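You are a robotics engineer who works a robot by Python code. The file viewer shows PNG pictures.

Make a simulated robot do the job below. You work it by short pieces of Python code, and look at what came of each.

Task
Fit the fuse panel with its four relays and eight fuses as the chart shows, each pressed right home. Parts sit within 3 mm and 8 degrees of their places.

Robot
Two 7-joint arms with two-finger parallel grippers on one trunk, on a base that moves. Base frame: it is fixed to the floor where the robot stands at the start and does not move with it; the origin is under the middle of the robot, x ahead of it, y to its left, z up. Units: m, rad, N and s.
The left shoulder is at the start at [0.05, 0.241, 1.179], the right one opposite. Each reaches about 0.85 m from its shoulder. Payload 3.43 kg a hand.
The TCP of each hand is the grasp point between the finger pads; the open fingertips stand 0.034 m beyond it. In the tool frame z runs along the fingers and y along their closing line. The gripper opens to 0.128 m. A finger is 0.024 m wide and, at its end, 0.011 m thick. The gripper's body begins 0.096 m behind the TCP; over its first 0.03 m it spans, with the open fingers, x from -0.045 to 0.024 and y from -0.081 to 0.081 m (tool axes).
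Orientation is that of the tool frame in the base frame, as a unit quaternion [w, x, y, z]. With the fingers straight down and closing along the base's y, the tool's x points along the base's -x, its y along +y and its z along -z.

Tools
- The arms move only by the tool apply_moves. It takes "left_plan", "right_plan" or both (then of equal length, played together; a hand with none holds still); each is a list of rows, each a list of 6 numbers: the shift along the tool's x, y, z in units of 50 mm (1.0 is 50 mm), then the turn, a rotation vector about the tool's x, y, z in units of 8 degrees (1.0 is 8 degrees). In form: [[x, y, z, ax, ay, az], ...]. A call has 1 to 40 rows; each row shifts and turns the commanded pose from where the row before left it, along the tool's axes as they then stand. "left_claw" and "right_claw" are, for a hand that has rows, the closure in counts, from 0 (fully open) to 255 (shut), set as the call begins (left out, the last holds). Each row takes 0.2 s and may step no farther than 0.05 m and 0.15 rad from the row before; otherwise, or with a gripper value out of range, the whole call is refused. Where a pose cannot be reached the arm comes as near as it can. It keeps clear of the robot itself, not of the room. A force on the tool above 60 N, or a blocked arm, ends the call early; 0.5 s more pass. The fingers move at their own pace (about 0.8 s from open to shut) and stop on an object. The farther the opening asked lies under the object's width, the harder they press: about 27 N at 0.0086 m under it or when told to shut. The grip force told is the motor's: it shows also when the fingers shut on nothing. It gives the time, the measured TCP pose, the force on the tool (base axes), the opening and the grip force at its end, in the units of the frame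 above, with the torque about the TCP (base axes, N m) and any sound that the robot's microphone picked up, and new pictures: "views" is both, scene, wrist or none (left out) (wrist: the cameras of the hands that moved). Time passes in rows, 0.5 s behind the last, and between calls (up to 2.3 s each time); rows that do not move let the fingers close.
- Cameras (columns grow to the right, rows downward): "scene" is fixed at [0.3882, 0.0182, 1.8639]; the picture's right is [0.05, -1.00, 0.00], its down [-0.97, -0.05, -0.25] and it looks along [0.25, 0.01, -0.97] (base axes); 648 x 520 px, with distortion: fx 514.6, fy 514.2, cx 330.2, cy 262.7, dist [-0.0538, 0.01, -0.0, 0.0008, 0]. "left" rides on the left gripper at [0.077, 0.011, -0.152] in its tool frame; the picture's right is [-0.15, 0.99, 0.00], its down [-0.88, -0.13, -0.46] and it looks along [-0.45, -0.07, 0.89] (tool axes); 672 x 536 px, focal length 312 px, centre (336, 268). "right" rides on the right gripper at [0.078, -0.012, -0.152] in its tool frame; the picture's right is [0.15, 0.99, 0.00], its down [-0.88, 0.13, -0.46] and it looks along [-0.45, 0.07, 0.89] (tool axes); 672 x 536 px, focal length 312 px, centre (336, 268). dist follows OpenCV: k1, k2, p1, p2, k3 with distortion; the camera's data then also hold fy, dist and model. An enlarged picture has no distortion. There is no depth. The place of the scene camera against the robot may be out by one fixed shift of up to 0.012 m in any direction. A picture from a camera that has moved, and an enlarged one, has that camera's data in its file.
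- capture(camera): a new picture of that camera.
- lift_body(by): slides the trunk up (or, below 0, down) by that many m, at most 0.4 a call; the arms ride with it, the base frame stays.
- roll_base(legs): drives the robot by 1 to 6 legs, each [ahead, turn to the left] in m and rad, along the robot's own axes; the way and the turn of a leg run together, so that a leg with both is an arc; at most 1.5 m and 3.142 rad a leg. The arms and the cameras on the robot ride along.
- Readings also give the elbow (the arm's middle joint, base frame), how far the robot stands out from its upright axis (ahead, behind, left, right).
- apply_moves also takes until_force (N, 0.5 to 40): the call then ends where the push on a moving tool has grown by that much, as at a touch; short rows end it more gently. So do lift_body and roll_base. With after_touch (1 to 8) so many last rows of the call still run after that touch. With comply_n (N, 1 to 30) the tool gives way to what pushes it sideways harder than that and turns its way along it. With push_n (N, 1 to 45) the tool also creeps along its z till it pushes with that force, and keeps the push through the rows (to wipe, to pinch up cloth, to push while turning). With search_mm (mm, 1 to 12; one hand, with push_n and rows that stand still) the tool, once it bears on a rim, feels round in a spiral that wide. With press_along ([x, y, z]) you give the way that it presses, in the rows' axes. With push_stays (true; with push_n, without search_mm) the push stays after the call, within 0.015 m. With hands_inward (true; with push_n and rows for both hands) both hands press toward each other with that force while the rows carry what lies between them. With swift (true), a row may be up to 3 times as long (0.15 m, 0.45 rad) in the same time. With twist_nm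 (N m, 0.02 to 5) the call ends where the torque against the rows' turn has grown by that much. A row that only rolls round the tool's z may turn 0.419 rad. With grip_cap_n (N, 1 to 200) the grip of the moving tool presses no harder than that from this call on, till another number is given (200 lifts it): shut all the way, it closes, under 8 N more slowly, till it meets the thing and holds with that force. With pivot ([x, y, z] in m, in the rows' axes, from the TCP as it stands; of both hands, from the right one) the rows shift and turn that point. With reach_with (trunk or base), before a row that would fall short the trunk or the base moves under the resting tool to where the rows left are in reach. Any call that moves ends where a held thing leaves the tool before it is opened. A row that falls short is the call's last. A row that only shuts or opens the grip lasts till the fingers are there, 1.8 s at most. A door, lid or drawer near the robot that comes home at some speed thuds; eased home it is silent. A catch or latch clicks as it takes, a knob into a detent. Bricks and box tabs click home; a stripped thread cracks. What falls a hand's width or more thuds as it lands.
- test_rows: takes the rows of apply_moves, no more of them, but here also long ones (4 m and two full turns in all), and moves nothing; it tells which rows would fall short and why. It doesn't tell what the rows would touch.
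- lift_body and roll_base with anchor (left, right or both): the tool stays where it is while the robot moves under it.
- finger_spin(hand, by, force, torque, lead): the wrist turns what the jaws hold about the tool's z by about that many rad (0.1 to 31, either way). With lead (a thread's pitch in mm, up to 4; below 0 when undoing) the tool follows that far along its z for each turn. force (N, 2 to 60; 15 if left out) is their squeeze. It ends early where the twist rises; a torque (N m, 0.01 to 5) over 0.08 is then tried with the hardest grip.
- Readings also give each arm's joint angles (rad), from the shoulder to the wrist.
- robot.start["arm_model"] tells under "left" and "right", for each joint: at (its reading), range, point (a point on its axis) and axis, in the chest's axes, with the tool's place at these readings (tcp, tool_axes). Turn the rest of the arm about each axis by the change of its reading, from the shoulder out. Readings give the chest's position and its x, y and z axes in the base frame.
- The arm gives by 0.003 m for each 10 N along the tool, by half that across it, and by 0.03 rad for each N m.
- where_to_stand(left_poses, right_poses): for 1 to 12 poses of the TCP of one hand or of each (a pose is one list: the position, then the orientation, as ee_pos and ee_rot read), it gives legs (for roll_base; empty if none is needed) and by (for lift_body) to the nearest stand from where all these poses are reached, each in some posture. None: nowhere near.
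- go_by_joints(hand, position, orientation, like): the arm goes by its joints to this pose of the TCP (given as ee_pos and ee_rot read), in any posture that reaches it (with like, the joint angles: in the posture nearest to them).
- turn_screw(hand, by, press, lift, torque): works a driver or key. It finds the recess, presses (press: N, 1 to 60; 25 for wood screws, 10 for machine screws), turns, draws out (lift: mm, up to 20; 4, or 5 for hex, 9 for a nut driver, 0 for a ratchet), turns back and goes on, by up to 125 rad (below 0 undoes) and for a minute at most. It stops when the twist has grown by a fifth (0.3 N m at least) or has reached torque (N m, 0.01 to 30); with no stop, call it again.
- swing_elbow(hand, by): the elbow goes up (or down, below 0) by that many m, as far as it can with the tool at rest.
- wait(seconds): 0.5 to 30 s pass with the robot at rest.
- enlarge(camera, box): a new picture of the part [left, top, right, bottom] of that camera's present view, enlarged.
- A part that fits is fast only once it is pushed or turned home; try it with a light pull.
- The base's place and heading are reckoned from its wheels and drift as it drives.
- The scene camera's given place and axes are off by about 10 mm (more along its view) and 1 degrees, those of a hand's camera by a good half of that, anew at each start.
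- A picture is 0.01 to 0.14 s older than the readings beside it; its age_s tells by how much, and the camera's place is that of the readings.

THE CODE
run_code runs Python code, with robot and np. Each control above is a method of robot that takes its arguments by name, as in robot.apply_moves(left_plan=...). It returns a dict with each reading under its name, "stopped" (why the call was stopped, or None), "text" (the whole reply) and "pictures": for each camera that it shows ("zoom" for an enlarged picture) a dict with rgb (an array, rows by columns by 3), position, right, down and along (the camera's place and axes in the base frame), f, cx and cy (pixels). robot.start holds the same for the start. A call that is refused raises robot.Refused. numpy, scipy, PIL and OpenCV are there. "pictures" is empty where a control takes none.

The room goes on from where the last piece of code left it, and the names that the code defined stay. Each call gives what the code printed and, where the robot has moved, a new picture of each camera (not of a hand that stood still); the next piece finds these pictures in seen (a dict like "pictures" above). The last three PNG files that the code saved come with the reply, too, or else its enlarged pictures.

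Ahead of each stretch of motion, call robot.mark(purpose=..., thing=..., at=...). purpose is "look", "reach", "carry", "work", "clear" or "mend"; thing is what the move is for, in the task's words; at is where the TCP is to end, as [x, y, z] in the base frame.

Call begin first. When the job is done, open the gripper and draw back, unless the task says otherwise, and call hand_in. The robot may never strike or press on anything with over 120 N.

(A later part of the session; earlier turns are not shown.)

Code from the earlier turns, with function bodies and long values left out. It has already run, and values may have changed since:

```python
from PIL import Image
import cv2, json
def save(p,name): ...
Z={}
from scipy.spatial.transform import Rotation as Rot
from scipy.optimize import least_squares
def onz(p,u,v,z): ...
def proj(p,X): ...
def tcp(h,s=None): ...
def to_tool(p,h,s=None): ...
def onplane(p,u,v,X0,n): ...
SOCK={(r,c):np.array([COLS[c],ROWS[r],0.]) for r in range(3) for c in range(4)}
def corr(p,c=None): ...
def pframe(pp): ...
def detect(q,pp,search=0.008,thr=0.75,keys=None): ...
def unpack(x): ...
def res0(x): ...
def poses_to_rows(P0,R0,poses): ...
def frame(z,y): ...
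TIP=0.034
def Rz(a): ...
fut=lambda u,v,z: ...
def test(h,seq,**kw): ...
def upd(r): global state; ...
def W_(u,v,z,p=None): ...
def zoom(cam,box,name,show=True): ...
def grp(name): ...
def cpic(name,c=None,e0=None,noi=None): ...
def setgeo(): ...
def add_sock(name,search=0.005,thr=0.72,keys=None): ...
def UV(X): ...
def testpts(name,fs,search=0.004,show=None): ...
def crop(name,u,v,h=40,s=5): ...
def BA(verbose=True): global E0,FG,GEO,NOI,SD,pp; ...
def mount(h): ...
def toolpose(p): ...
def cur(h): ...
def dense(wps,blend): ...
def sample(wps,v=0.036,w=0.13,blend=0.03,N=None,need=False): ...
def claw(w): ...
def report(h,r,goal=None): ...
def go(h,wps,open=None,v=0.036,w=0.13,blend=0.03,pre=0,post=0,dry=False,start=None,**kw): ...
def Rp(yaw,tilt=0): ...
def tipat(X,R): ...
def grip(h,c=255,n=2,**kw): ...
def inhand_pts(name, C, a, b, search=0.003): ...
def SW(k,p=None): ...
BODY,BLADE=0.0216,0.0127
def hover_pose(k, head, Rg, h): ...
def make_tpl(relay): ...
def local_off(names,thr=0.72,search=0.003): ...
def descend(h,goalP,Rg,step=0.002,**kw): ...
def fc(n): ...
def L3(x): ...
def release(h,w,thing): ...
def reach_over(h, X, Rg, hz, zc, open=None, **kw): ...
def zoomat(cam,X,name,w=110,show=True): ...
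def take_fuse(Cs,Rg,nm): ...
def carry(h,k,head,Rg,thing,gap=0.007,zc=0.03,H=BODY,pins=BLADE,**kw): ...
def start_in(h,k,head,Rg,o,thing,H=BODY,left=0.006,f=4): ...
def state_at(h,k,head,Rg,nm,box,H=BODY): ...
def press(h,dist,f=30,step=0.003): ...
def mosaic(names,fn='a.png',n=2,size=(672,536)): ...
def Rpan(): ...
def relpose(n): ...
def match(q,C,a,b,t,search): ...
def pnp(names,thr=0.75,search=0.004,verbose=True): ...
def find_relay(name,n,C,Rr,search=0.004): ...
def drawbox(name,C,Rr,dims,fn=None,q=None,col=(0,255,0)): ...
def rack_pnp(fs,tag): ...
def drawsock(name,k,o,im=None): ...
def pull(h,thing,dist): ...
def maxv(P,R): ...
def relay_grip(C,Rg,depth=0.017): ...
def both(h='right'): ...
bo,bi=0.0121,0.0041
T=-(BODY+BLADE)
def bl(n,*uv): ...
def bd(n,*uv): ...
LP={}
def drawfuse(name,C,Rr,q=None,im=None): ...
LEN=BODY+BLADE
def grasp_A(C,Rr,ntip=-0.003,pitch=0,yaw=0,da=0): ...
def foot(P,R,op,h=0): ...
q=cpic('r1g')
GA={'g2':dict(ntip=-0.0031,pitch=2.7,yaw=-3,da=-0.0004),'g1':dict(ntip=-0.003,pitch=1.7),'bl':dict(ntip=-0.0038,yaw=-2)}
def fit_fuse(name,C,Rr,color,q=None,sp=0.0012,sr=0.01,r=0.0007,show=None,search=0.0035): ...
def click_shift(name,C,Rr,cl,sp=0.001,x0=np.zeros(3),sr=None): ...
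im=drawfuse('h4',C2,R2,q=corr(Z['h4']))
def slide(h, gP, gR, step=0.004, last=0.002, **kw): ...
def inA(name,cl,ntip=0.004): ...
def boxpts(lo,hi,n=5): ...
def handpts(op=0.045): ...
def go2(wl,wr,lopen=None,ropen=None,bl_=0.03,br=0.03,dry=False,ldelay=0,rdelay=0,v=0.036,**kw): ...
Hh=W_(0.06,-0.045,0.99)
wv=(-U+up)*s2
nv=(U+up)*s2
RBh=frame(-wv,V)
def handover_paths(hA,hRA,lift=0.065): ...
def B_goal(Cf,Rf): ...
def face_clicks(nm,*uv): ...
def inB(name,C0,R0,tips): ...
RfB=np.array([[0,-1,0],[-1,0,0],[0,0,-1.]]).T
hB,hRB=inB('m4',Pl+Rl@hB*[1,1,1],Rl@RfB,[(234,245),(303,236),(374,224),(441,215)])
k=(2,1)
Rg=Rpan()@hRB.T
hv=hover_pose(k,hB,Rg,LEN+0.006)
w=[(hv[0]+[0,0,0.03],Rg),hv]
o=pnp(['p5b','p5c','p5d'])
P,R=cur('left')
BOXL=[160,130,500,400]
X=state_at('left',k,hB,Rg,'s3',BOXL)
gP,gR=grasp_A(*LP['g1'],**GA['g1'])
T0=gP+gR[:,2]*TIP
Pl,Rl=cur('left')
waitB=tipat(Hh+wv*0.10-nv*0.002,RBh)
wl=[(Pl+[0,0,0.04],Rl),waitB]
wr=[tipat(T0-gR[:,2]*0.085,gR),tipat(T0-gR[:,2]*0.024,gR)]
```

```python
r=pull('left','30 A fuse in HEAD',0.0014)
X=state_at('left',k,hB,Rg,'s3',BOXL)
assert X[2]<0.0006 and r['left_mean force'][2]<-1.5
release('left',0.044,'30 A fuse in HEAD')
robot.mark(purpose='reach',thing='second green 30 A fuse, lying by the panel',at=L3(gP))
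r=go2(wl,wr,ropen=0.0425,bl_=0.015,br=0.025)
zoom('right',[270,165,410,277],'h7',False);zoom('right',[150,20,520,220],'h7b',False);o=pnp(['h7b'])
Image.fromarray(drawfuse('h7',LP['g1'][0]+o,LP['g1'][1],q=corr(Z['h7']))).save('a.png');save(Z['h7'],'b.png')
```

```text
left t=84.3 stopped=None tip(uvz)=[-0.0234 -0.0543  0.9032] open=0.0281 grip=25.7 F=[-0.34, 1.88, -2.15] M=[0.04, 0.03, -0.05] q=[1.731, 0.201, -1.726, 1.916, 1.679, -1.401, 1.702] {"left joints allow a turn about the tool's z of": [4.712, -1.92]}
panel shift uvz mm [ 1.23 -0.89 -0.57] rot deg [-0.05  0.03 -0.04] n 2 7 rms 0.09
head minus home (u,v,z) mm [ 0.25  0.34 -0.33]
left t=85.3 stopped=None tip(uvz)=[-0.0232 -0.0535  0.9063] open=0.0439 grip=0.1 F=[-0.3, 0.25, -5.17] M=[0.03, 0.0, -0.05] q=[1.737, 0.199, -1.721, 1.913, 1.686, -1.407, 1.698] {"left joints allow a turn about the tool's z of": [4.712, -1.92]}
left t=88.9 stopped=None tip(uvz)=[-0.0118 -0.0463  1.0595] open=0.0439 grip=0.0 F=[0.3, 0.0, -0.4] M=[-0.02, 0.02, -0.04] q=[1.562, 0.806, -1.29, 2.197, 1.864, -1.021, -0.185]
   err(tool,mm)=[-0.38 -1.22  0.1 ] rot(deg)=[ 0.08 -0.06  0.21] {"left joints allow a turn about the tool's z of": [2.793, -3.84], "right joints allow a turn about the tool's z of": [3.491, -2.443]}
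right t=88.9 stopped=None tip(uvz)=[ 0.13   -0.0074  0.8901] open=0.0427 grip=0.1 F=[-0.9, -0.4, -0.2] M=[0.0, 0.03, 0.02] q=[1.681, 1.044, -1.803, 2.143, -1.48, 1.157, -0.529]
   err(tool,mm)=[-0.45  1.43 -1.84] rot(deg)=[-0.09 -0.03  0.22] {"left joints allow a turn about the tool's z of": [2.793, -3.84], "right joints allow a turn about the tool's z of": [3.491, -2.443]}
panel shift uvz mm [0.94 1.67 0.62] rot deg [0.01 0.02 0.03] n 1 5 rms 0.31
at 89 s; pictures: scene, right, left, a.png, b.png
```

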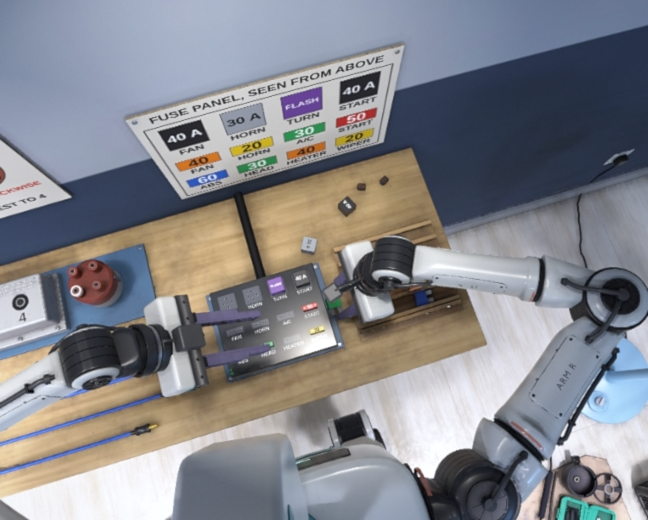

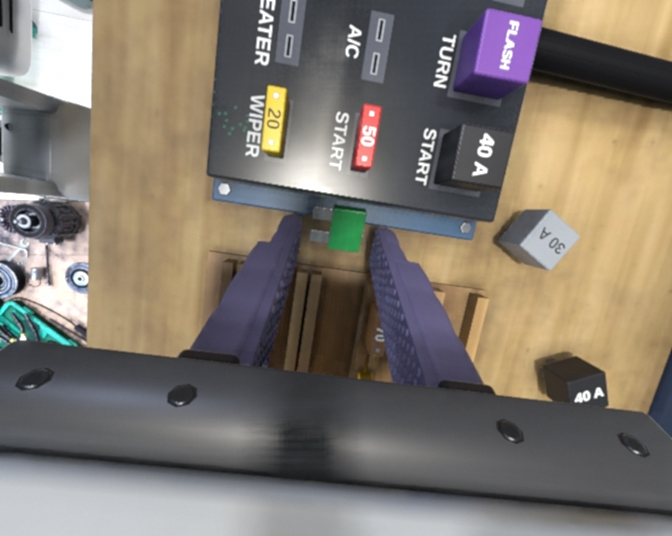

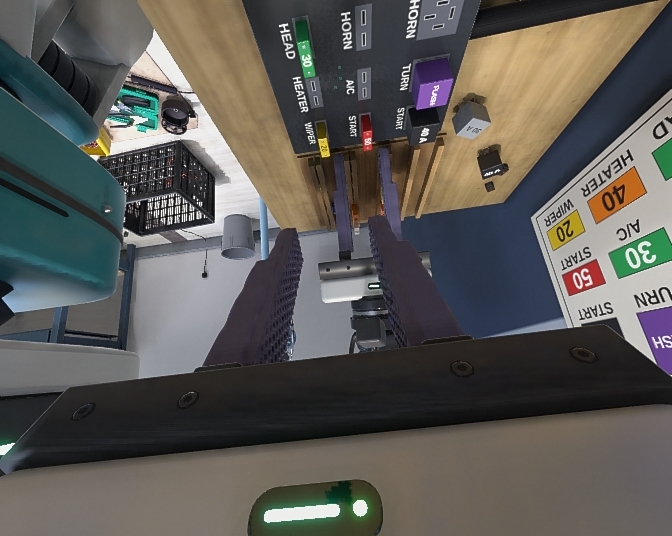

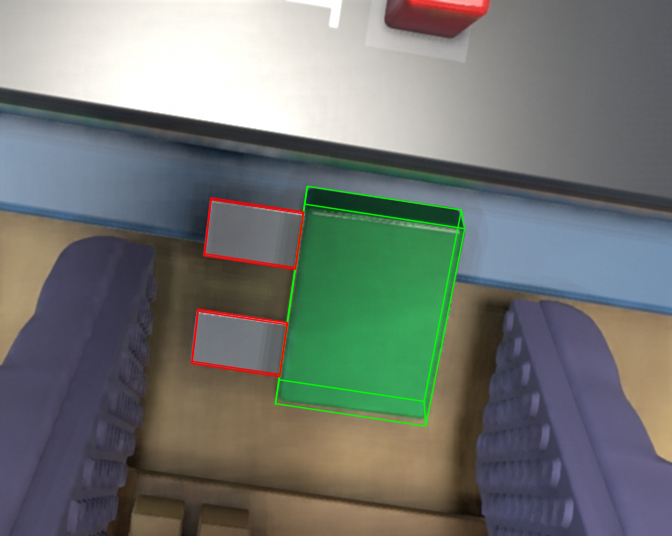

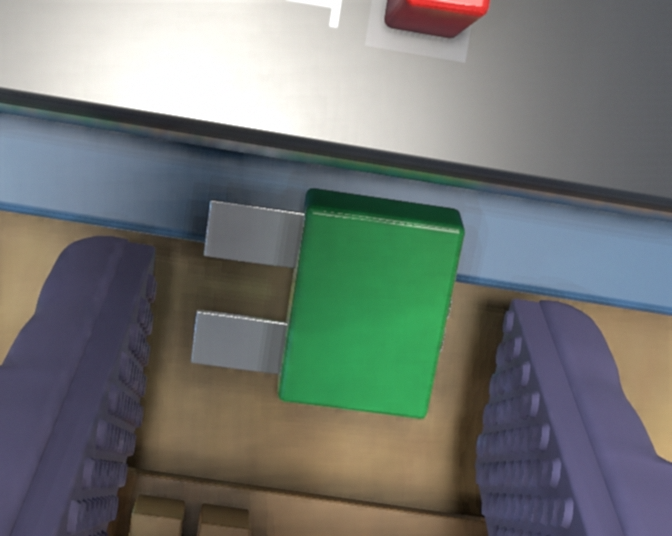

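```python
gP,gR=grasp_A(LP['g1'][0]+o,LP['g1'][1],ntip=-0.0037,pitch=1.7)
r=slide('right',gP,gR,until_force=3)
zoom('right',[150,20,520,220],'h8b',False);o=pnp(['h8b'])
P,R=cur('right');tipf=LP['g1'][1].T@(P+R[:,2]*TIP-o-LP['g1'][0]);print('tip in fuse frame (a,n,w) mm',tipf*1e3)
if r['stopped'] is None and tipf[1]<-0.0025:
    r=grip('right',255,5,grip_cap_n=14)
zoom('right',[270,180,410,292],'h9')
```

```text
right t=91.4 stopped=stopped in row 8 (right hand): the force on the tool changed by as much as was asked; the commanded pose now lies on the row's line, as far along as the tool got tip(uvz)=[ 0.124  -0.0071  0.865 ] open=0.0427 grip=0.4 F=[0.2, -0.7, -0.2] M=[0.0, 0.03, 0.0] q=[1.627, 1.014, -1.824, 2.129, -1.538, 1.11, -0.52]
   err(tool,mm)=[-1.19 -0.57  0.01] rot(deg)=[ 0.03  0.   -0.4 ] {"right joints allow a turn about the tool's z of": [3.491, -2.443], 'stopped in row 8 (right hand)': "the force on the tool changed by as much as was asked; the commanded pose now lies on the row's line, as far along as the tool got"}
panel shift uvz mm [ 1.33  1.65 -0.58] rot deg [-0.    0.    0.07] n 0 4 rms 0.04
tip in fuse frame (a,n,w) mm [ -0.4877  -2.6555 -17.6358]
at 91 s; pictures: scene, right, h9.png
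```

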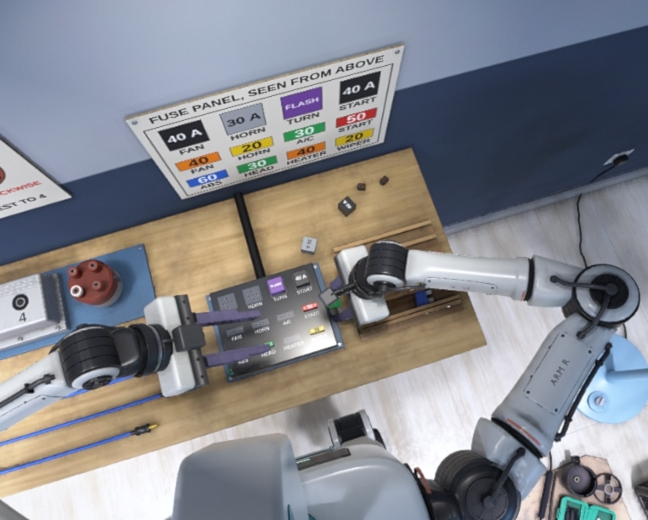

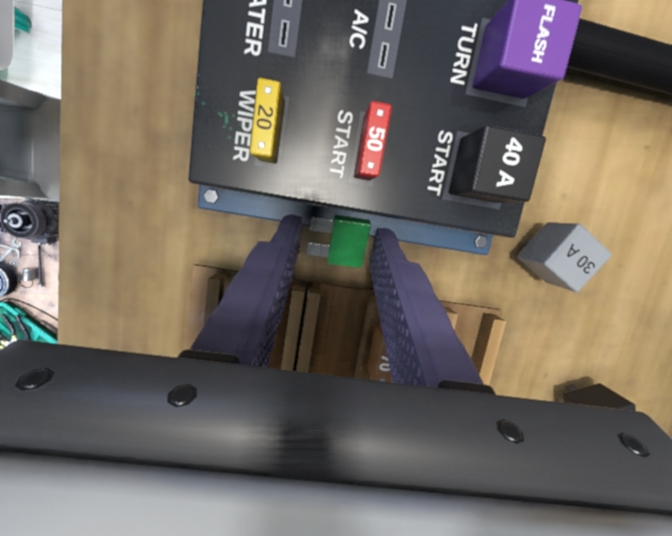

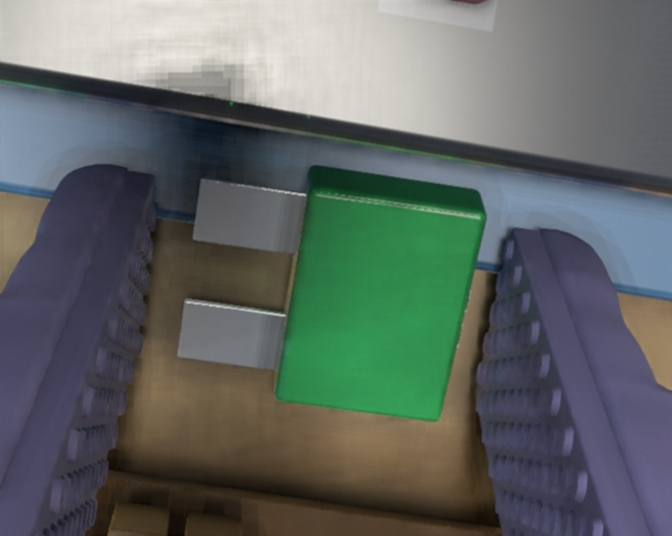

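```python
r=grip('right',255,5,grip_cap_n=14)
zoom('right',[270,180,410,292],'h9')
```

```text
right t=93.2 stopped=None tip(uvz)=[ 0.1241 -0.0071  0.865 ] open=0.0339 grip=12.4 F=[0.03, 0.04, 0.18] M=[0.0, -0.06, 0.05] q=[1.627, 1.016, -1.824, 2.129, -1.538, 1.11, -0.52] {"right joints allow a turn about the tool's z of": [3.491, -2.443]}
at 93 s; pictures: scene, right, h9.png
```

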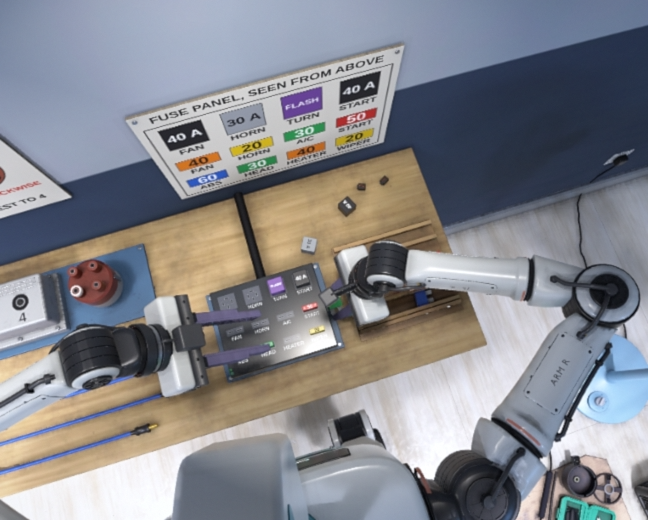

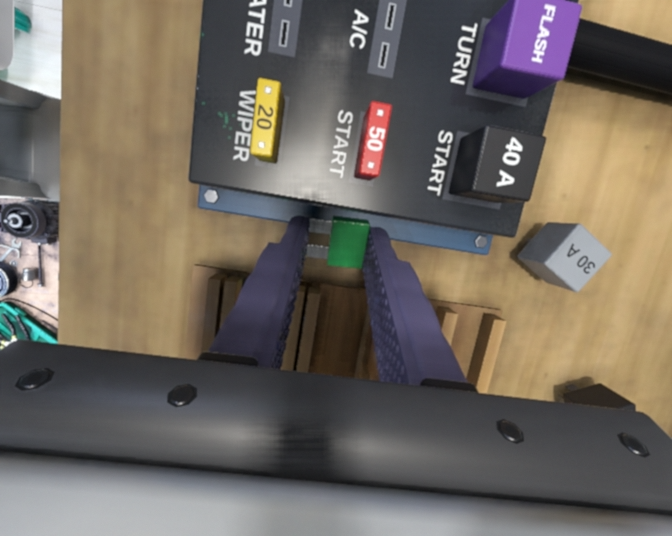

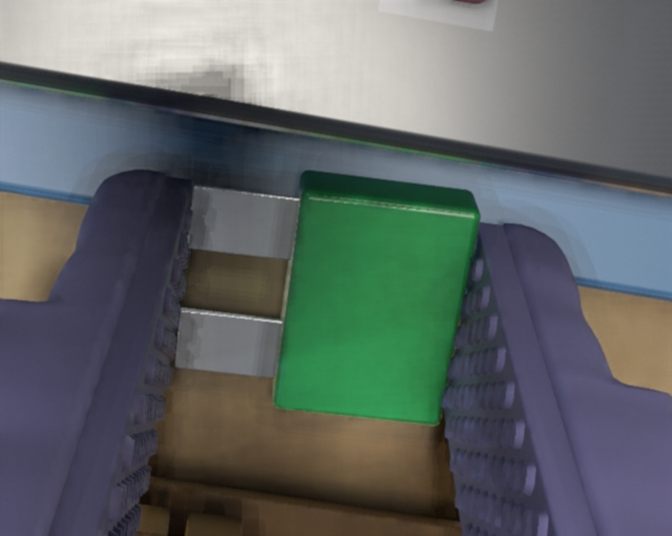

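```python
hA,hRA=inA('h9',bl('h9',(194,186),(188,248),(182,308),(176,367))+bd('h9',(479,214),(439,424),(274,407),(300,197)),ntip=0.003)
pre,wr=handover_paths(hA,hRA,0.075)
wl=[pre]
gap=go2(wl,wr,dry=True,br=0.025,ldelay=9)
assert gap>0.011
robot.mark(purpose='carry',thing='second green 30 A fuse, to pass it to the left hand blades down',at=L3(wr[-1][0]))
r=go2(wl,wr,br=0.025,ldelay=9)
zoom('left',[275,165,395,261],'m5');zoom('right',[270,170,410,282],'m5r')
```

```text
h9 shift uvz [-0.06  0.02 -0.36] rot(a,n,w) [0.63 1.28 1.62] res [-0.8  1.3 -0.4  0.8 -0.   1.2  0.8 -1.3 -0.5  0.7 -0.5  1.4 -0.  -0.1  1.5 -3.8]
in hand head [ 0.34 17.16 31.54]
16 gap mm [ 81.  99. 109. 114. 118. 125. 127. 122. 116. 102.  82.  64.  47.  29.  16.  13.] every row is in reach
left t=96.9 stopped=None tip(uvz)=[ 0.039  -0.0446  1.0072] open=0.0439 grip=0.2 F=[0.9, 0.0, 0.2] M=[-0.04, -0.01, 0.0] q=[1.489, 0.642, -1.403, 2.159, 1.632, -0.922, -0.072]
   err(tool,mm)=[0.65 0.49 0.96] rot(deg)=[0.07 0.   0.07] {"left joints allow a turn about the tool's z of": [2.793, -3.84], "right joints allow a turn about the tool's z of": [5.585, -0.698]}
right t=96.9 stopped=None tip(uvz)=[ 0.0692 -0.0449  0.9765] open=0.0339 grip=12.9 F=[-0.7, -0.5, 1.1] M=[0.01, -0.03, 0.0] q=[1.525, 1.278, -1.56, 2.239, -1.072, 0.935, -2.358]
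   err(tool,mm)=[0.19 0.96 0.6 ] rot(deg)=[-0.23 -0.1   0.38] {"left joints allow a turn about the tool's z of": [2.793, -3.84], "right joints allow a turn about the tool's z of": [5.585, -0.698]}
at 97 s; pictures: scene, right, left, m5.png, m5r.png
```

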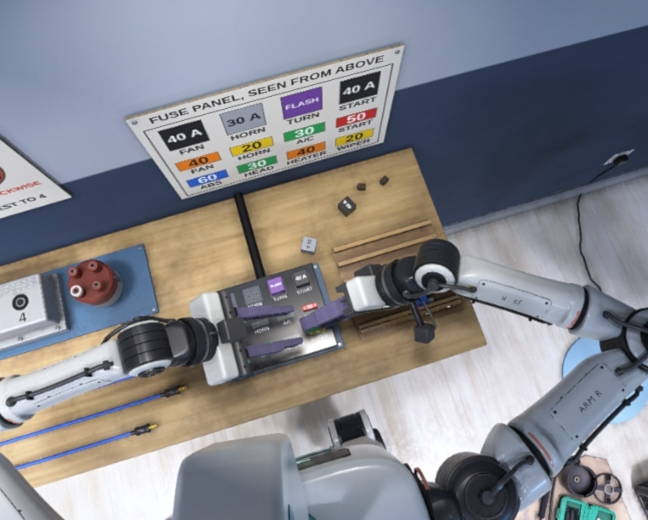

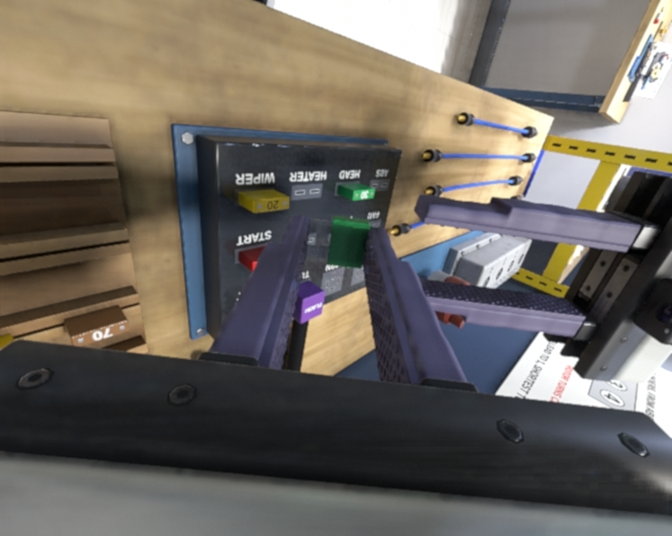

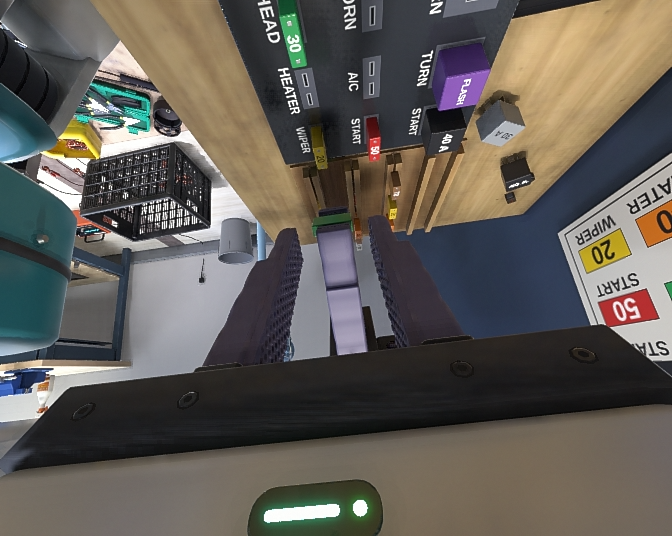

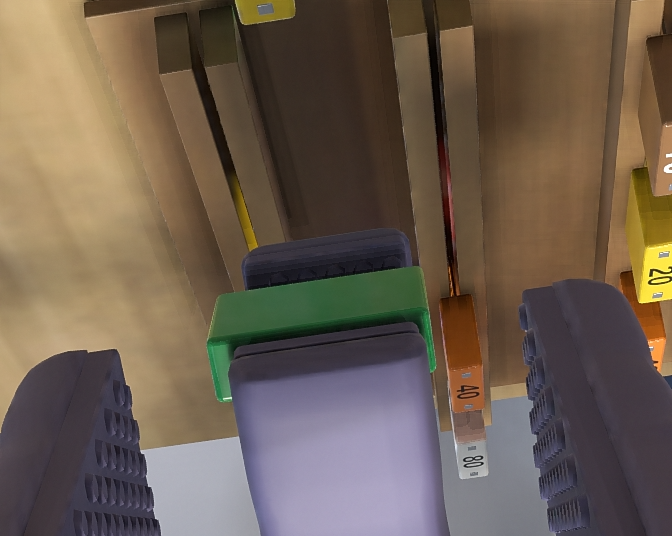

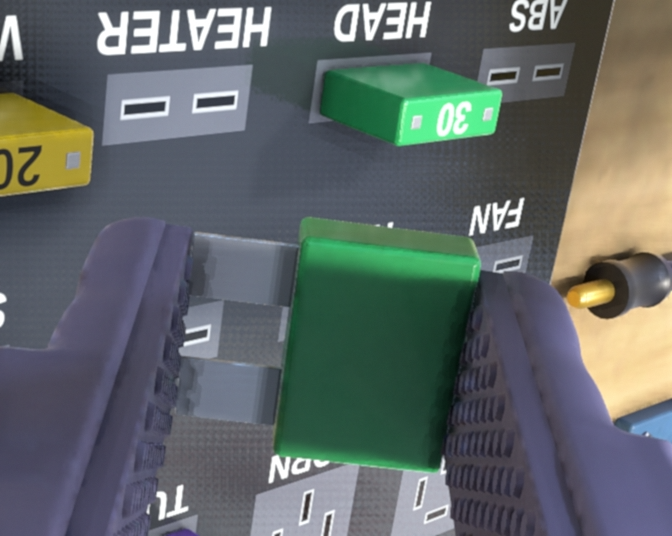

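```python
Pl,Rl=cur('left');Pr,Rr_=cur('right')
Cf,Rf=click_shift('m5',Pr+Rr_@hA,Rr_@hRA,face_clicks('m5',(206,342),(429,307),(217,295),(423,266),(217,403),(436,370)),sp=0.0012,sr=0.015)
print('seen, in left tool',(Rl.T@(Cf-Pl)*1e3).round(2),(Rl.T@Rf).round(3).tolist())
gP,gR=B_goal(Cf,Rf)
robot.mark(purpose='reach',thing='second green 30 A fuse in the right hand',at=L3(gP))
r=slide('left',gP,gR,step=0.005,last=0.004,until_force=3)
zoom('left',[275,185,395,281],'m6')
```

```text
m5 shift uvz [ 0.29 -1.35  0.38] rot(a,n,w) [ 1.57 -0.24 -0.94] res [-0.6 -0.5 -1.1  0.9  0.6  0.1 -0.5 -2.3  0.8  0.5  0.9  1. ]
seen, in left tool [-2.13 -1.73 59.89] [[-0.011, -0.999, 0.034], [-1.0, 0.011, -0.013], [0.013, -0.034, -0.999]]
left t=99.1 stopped=None tip(uvz)=[ 0.0674 -0.0473  0.9802] open=0.0439 grip=0.0 F=[0.6, -1.0, 0.6] M=[-0.04, 0.03, 0.0] q=[1.428, 0.572, -1.475, 2.14, 1.473, -0.829, 0.012]
   err(tool,mm)=[-0.3  -1.05 -1.23] rot(deg)=[ 0.03 -0.15 -0.26] {"left joints allow a turn about the tool's z of": [2.967, -2.967]}
at 99 s; pictures: scene, left, m6.png
```

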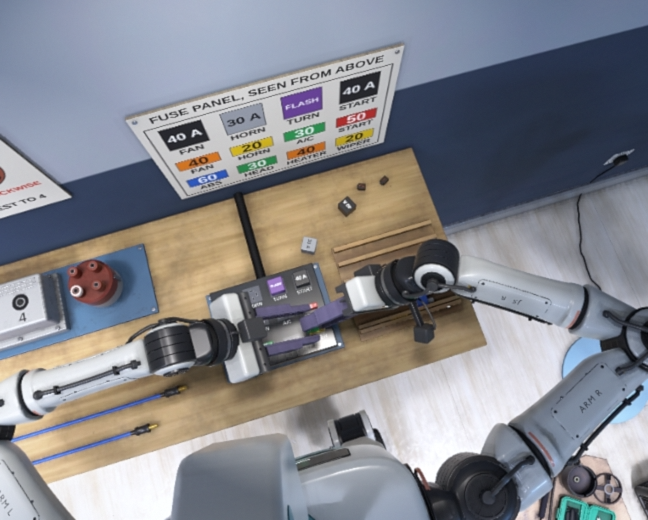

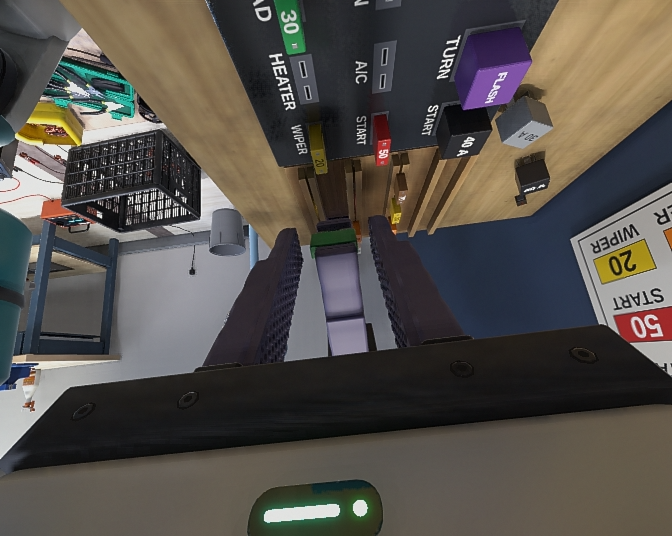

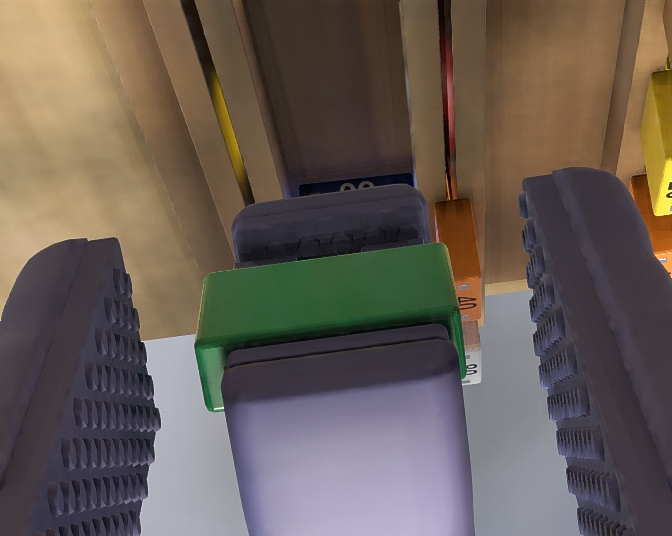

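```python
def pass_over(thing,nm):
    r=grip('left',255,6,grip_cap_n=12)
    assert 0.027<r['left_opening']<0.030 and r['left_gripper_force']>8
    release('right',0.0425,thing)
    Pr,Rr_=cur('right')
    rows=poses_to_rows(Pr,Rr_,[(Pr-Rr_[:,2]*s_,Rr_) for s_ in(0.006,0.016,0.03,0.044,0.052,0.055)])
    r=upd(robot.apply_moves(right_plan=rows));report('right',r)
    grip('left',255,1,grip_cap_n=200)
    zoom('left',[280,195,390,283],nm)
Pl,Rl=cur('left')
Cf,Rf=click_shift('m6',Pl+Rl@[-0.002,0,0.0195],Rl@RfB,face_clicks('m6',(194,344),(459,306),(205,273),(445,241),(207,413),(467,377)),sp=0.001,sr=0.01)
hB=Rl.T@(Cf-Pl);print('in left tool',hB*1e3)
assert abs(hB[1])<0.0012
pass_over('second green 30 A fuse, now in the left hand','m7')
```

```text
m6 shift uvz [ 0.48 -0.54 -1.17] rot(a,n,w) [ 0.27 -0.21 -0.18] res [-0.7 -0.9 -0.4  0.1 -0.2  0.6  0.8 -1.4  0.3  0.7  0.5  1.1]
in left tool [-1.3819 -0.4871 20.647 ]
left t=101.5 stopped=None tip(uvz)=[ 0.0675 -0.0478  0.9801] open=0.0284 grip=10.6 F=[-0.24, -0.14, -0.07] M=[-0.01, -0.03, 0.04] q=[1.428, 0.571, -1.475, 2.14, 1.473, -0.829, 0.012] {"left joints allow a turn about the tool's z of": [2.967, -2.967]}
right t=102.2 stopped=None tip(uvz)=[ 0.0686 -0.0455  0.9758] open=0.043 grip=0.2 F=[0.08, 0.25, 0.18] M=[0.03, -0.01, -0.01] q=[1.522, 1.276, -1.564, 2.241, -1.079, 0.932, -2.356] {"right joints allow a turn about the tool's z of": [5.585, -0.698]}
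right t=103.8 stopped=None tip(uvz)=[ 0.1077 -0.0452  1.0169] open=0.043 grip=0.1 F=[0.6, -0.1, 1.2] M=[0.01, -0.01, -0.02] q=[1.576, 1.384, -1.478, 2.203, -0.937, 1.093, -2.436] {"right joints allow a turn about the tool's z of": [5.411, -0.524]}
left t=104.2 stopped=None tip(uvz)=[ 0.0675 -0.0477  0.9801] open=0.0282 grip=26.1 F=[0.05, 0.0, -0.17] M=[0.01, -0.03, 0.0] q=[1.428, 0.571, -1.475, 2.14, 1.473, -0.829, 0.012] {"left joints allow a turn about the tool's z of": [2.967, -2.967]}
at 104 s; pictures: scene, right, left, m7.png
```

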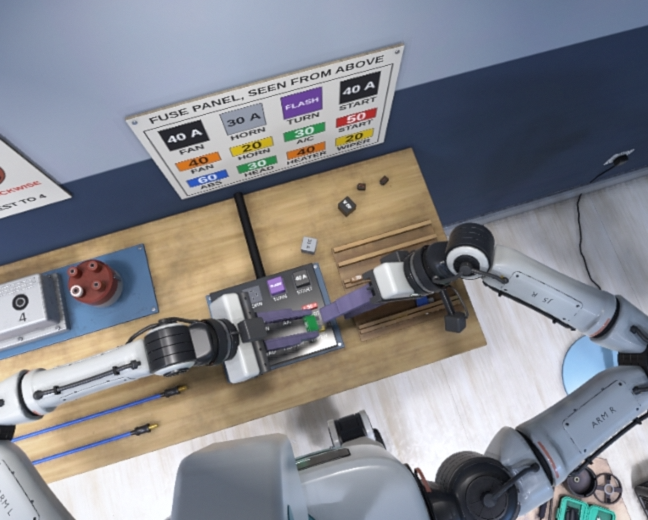

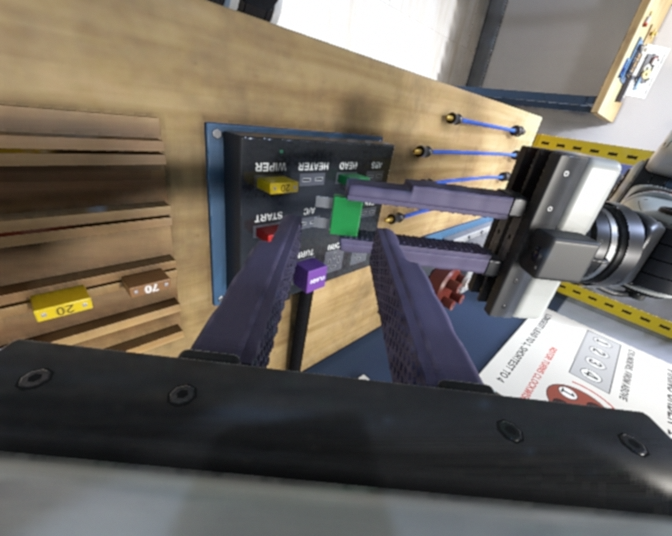

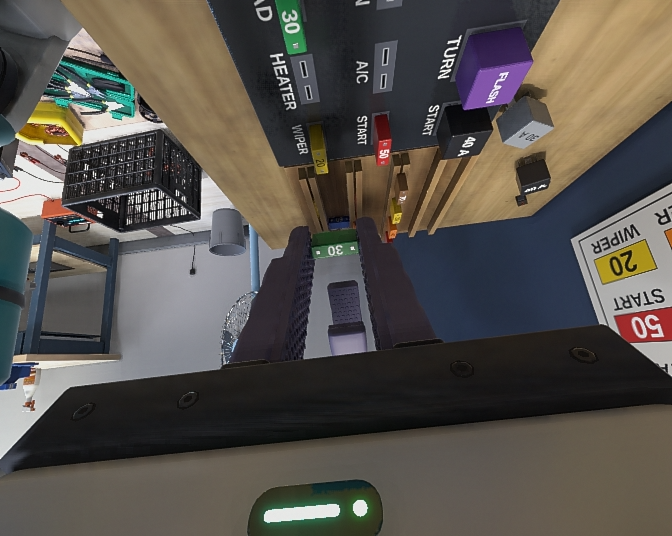

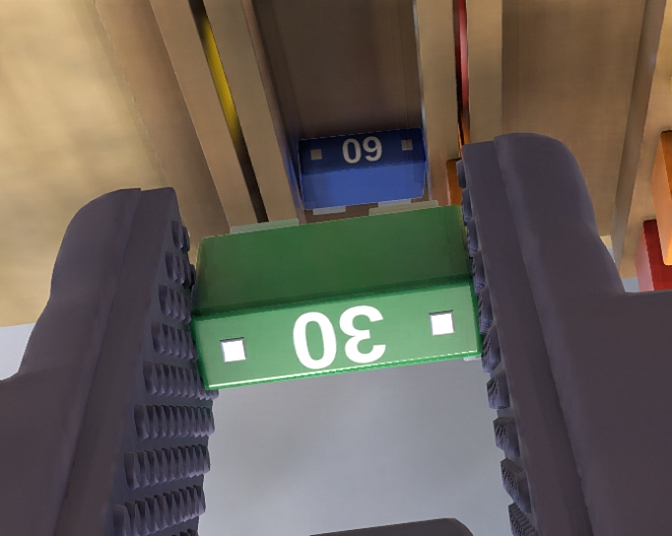

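```python
Pl,Rl=cur('left')
hB,hRB=inB('m7',Pl+Rl@hB,Rl@RfB,[(230,227),(299,218),(369,208),(437,200)])
k=(1,2);Rg=Rpan()@hRB.T
hv=hover_pose(k,hB,Rg,LEN+0.006)
wl=[(hv[0]+[0,0,0.035],Rg),hv]
Cb,Rb=LP['bl'];Cb=Cb.copy();Cb[2]=0.8683;LP['bl']=(Cb,Rb)
gP,gR=grasp_A(*LP['bl'],**GA['bl']);T0=gP+gR[:,2]*TIP
wr=[tipat(T0-gR[:,2]*0.075,gR),tipat(T0-gR[:,2]*0.024,gR)]
gap=go2(wl,wr,dry=True,bl_=0.014,br=0.025);assert gap>0.015
robot.mark(purpose='carry',thing='second green 30 A fuse to A/C',at=L3(hover_pose(k,hB,Rg,BODY)[0]))
r=go2(wl,wr,bl_=0.014,br=0.025)
BOXL=[200,90,540,360]
zoom('left',[280,170,390,283],'p5',False);zoom('left',BOXL,'p5b',False);zoom('left',[260,110,420,238],'p5c',False);zoom('left',[370,110,540,300],'p5d',False)
o=pnp(['p5b','p5c','p5d']);P,R=cur('left');print('tips',UV(P+R@(hB+hRB@[0,0,T])-o),SOCK[k])
Image.fromarray(drawsock('p5',k,o,drawfuse('p5',P+R@hB,R@hRB,q=corr(Z['p5'])))).save('c.png')
```

```text
m7 score 0.96 shift [-0.62  0.52] len 20.94 ang -0.63
res [-0.1  0.1  0.1 -0.1  0.2 -0.  -0.3 -0.1 -0.1  0.4  0.4 -0.3] head [-2.11  0.11 21.15] tips [-2.   -0.07 55.45] [[0.014, -1.0, -0.003], [-1.0, -0.014, 0.005], [-0.005, 0.003, -1.0]]
16 gap mm [ 46.  48.  51.  56.  66.  79.  94.  98.  98. 100. 103. 101. 108. 105. 107. 107.] every row is in reach
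left t=107.8 stopped=None tip(uvz)=[ 0.0246 -0.0053  0.9248] open=0.0281 grip=26.4 F=[0.5, 0.6, -1.0] M=[0.0, 0.02, 0.02] q=[1.634, 0.047, -1.588, 1.604, 1.625, -1.566, 1.574]
   err(tool,mm)=[-0.68  0.23 -0.81] rot(deg)=[-0.29 -0.27  0.04] {"left joints allow a turn about the tool's z of": [4.538, -1.396], "right joints allow a turn about the tool's z of": [5.236, -0.698]}
right t=107.8 stopped=None tip(uvz)=[ 0.2981 -0.0467  0.8884] open=0.043 grip=0.1 F=[-0.8, 0.1, 0.3] M=[0.04, 0.02, 0.02] q=[1.548, 1.381, -1.625, 2.217, -1.637, 1.515, -2.274]
   err(tool,mm)=[ 0.1  -0.07  0.28] rot(deg)=[ 0.05  0.2  -0.17] {"left joints allow a turn about the tool's z of": [4.538, -1.396], "right joints allow a turn about the tool's z of": [5.236, -0.698]}
panel shift uvz mm [ 0.88 -0.38 -0.02] rot deg [-0.04  0.03 -0.03] n 7 13 rms 0.19
tips [ 0.0236 -0.0028  0.9034] [ 0.025  -0.0041  0.    ]
at 108 s; pictures: scene, right, left, c.png
```

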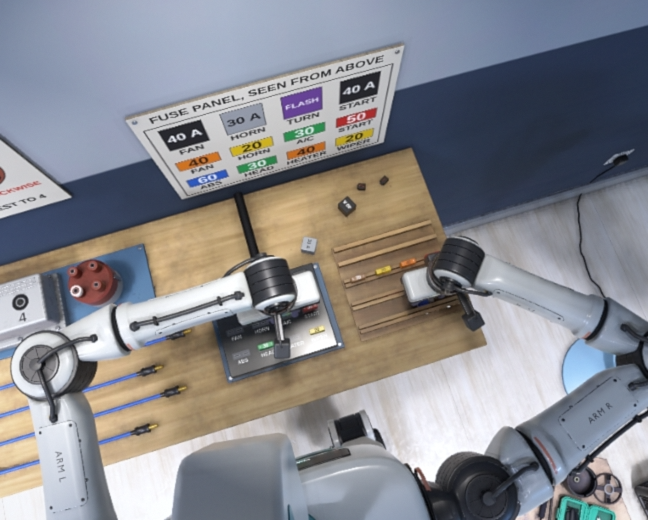

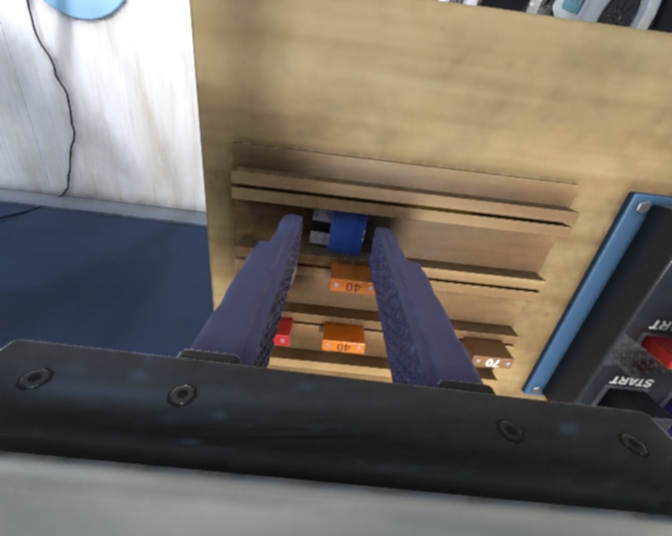

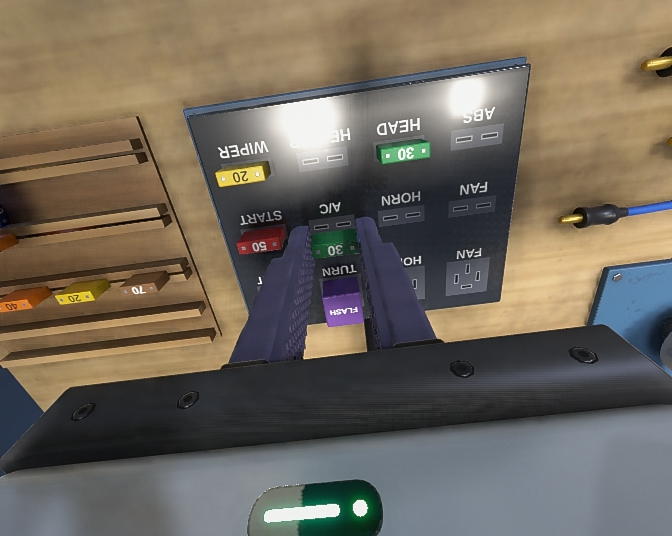

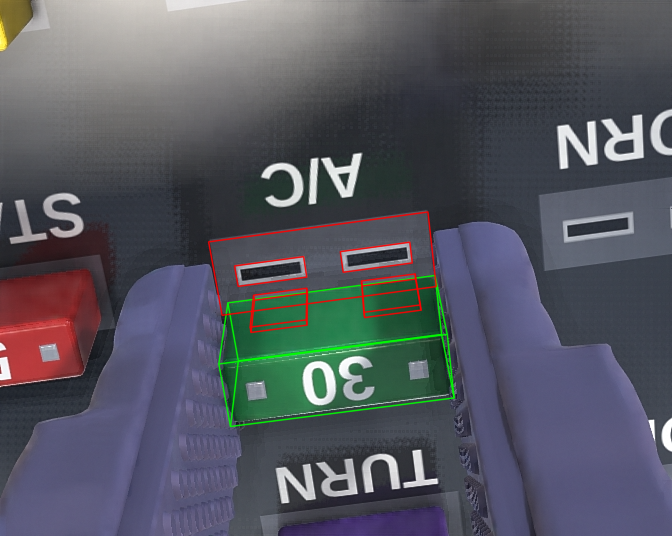

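```python
def seat(h,k,head,Rg,o,thing,box,H=BODY,over=0.009,f=32):
    r=start_in(h,k,head,Rg,o,'press the %s home'%thing,H=H,left=0.007)
    X=state_at(h,k,head,Rg,'s1',box,H=H)
    if X[2]>0.0098: print('NOT ENTERED');return False
    slack=0 if r['stopped'] else max(0,X[2]-0.007)
    d=X[2]+over-slack;r=press(h,d,f=f);X1=state_at(h,k,head,Rg,'s2',box,H=H)
    if r['stopped'] or 'heard' not in r or X1[2]>0.001: print('CHECK');return False
    r=pull(h,thing,over+X1[2]+0.0025);X2=state_at(h,k,head,Rg,'s3',box,H=H)
    return X2[2]-X1[2]<0.0007 and r[h+'_mean force'][2]<-1.5
ok=seat('left',k,hB,Rg,o,'30 A fuse in A/C',BOXL);print(ok)
zoom('left',[280,195,390,283],'p6')
zoom('right',[270,165,410,277],'h10',False);ob=rack_pnp(['o1','o2'],'h10')
Image.fromarray(drawfuse('h10',LP['bl'][0]+ob,LP['bl'][1],q=corr(Z['h10']))).save('a.png');save(Z['h10'],'b.png')
```

```text
left t=109.1 stopped=None tip(uvz)=[ 0.026  -0.0075  0.9135] open=0.0281 grip=26.0 F=[-2.0, 0.0, 3.3] M=[0.06, 0.07, -0.03] q=[1.613, 0.049, -1.599, 1.607, 1.606, -1.546, 1.576] {"left joints allow a turn about the tool's z of": [4.538, -1.396]}
panel shift uvz mm [ 0.9  -1.45 -1.08] rot deg [-0.04  0.04  0.12] n 3 8 rms 0.15
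head minus home (u,v,z) mm [-0.01  0.05  9.32]
left t=110.5 stopped=None tip(uvz)=[ 0.0245 -0.0071  0.9035] open=0.0281 grip=26.4 F=[-3.4, 1.5, 18.3] M=[0.1, 0.14, 0.0] q=[1.604, 0.045, -1.625, 1.604, 1.597, -1.52, 1.573] {"left joints allow a turn about the tool's z of": [4.538, -1.396], 'heard': 'snap'}
panel shift uvz mm [-0.62 -1.01 -1.4 ] rot deg [0.01 0.02 0.06] n 4 8 rms 0.16
head minus home (u,v,z) mm [ 0.06  0.02 -0.37]
left t=112.0 stopped=None tip(uvz)=[ 0.0256 -0.0059  0.9048] open=0.0281 grip=26.0 F=[-0.14, -0.43, -0.4] M=[0.0, 0.02, -0.01] q=[1.604, 0.047, -1.621, 1.606, 1.599, -1.524, 1.574] {"left joints allow a turn about the tool's z of": [4.538, -1.396]}
panel shift uvz mm [ 0.51  0.16 -0.14] rot deg [-0.    0.02 -0.05] n 4 8 rms 0.17
head minus home (u,v,z) mm [ 0.04  0.11 -0.32]
False
h10o1 [('o1', 0.87, array([-0.75,  0.33]), np.float64(21.24), np.float64(0.3))]
h10o2 [('o2', 0.94, array([-0.69,  0.7 ]), np.float64(21.1), np.float64(-0.1))]
rack shift [-0.59  0.39  1.28] 0.40749282582423224
at 112 s; pictures: scene, left, p6.png, a.png, b.png
```

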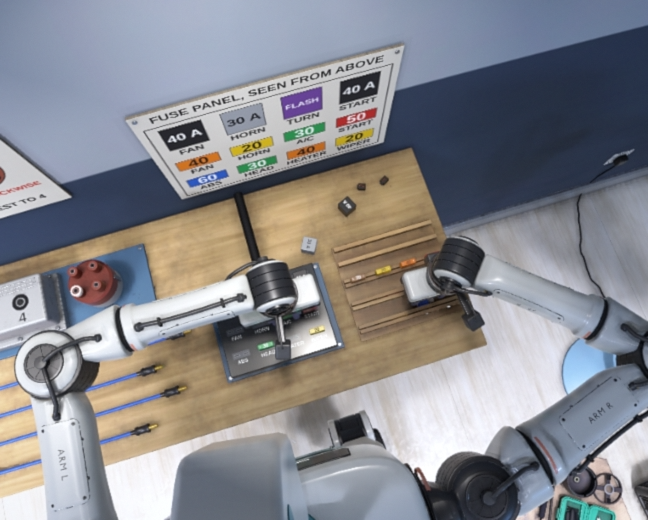

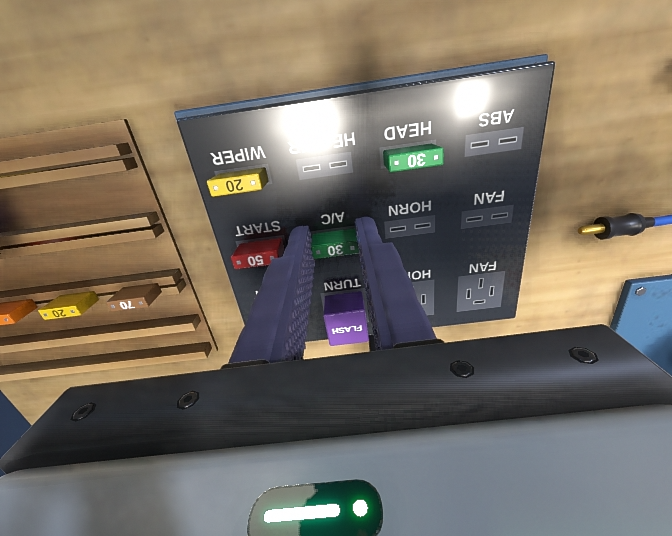

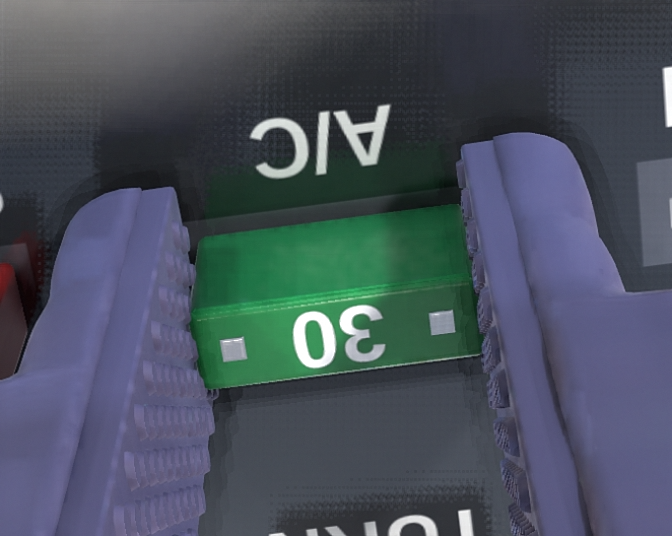

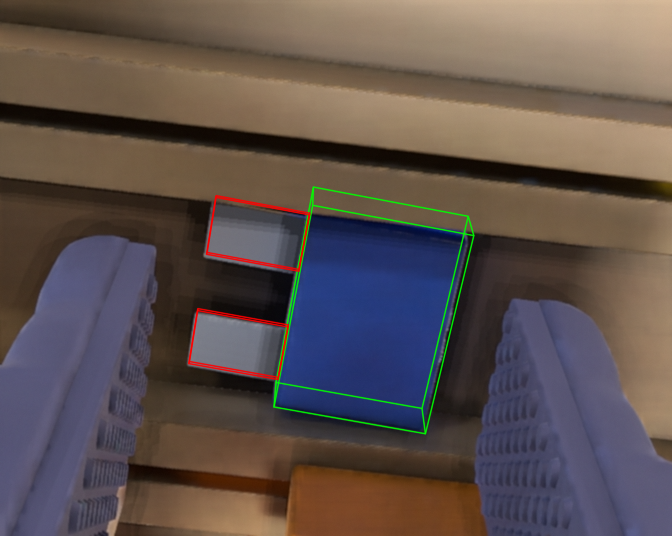

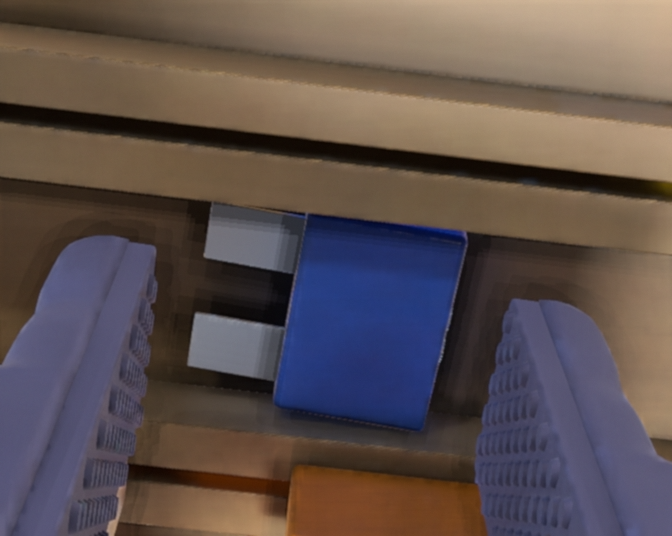

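```python
r=pull('left','30 A fuse in A/C',0.0018)
X=state_at('left',k,hB,Rg,'s3',BOXL)
assert X[2]<0.0004 and r['left_mean force'][2]<-1.5
release('left',0.037,'30 A fuse in A/C')
Pl,Rl=cur('left')
robot.mark(purpose='clear',thing='30 A fuse in A/C; on to the meeting place',at=L3(waitB[0]))
w=[(Pl+[0,0,0.045],Rl),waitB]
go('left',w,blend=0.015)
zoom('right',[270,165,410,277],'h10',False);ob=rack_pnp(['o1','o2'],'h10');save(Z['h10'],'b.png')
Cb2,Rb2=click_shift('h10',*LP['bl'],bl('h10',(0,0),(204,258),(194,312),(187,365))[1:]+bd('h10',(466,238),(422,430),(273,404)),sp=0.0007,x0=ob)
gP,gR=grasp_A(Cb2,Rb2,**GA['bl'])
q=corr(Z['h10']);im=drawfuse('h10',Cb2,Rb2,q=q)
for f_ in foot(gP,gR,0.043,0.0135): cv2.polylines(im,[((proj(q,f_)-0.5)*16).astype(np.int32)],True,(255,255,0),1,cv2.LINE_AA,4);print([UV(x-ob).round(4).tolist() for x in f_])
Image.fromarray(im).save('a.png')
print('rail edges',[UV(onz(q,u_,v_,0.878+ob[2])-ob) for u_,v_ in((100,189),(600,244),(200,427),(400,449))])
```

```text
left t=112.9 stopped=None tip(uvz)=[ 0.0251 -0.0078  0.9057] open=0.0281 grip=25.4 F=[-0.42, -0.66, -3.91] M=[-0.05, 0.04, -0.03] q=[1.604, 0.047, -1.62, 1.606, 1.6, -1.525, 1.574] {"left joints allow a turn about the tool's z of": [4.538, -1.396]}
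panel shift uvz mm [ 0.04 -1.89 -0.06] rot deg [-0.03  0.16 -0.01] n 4 8 rms 0.18
head minus home (u,v,z) mm [0.04 0.27 0.47]
Traceback (most recent call last):
  File "code66", line 3, in <module>
    assert X[2]<0.0004 and r['left_mean force'][2]<-1.5
           ^^^^^^^^^^^^^^^^^^^^^^^^^^^^^^^^^^^^^^^^^^^^
AssertionError
at 113 s; pictures: scene, 488_zoom.png
```

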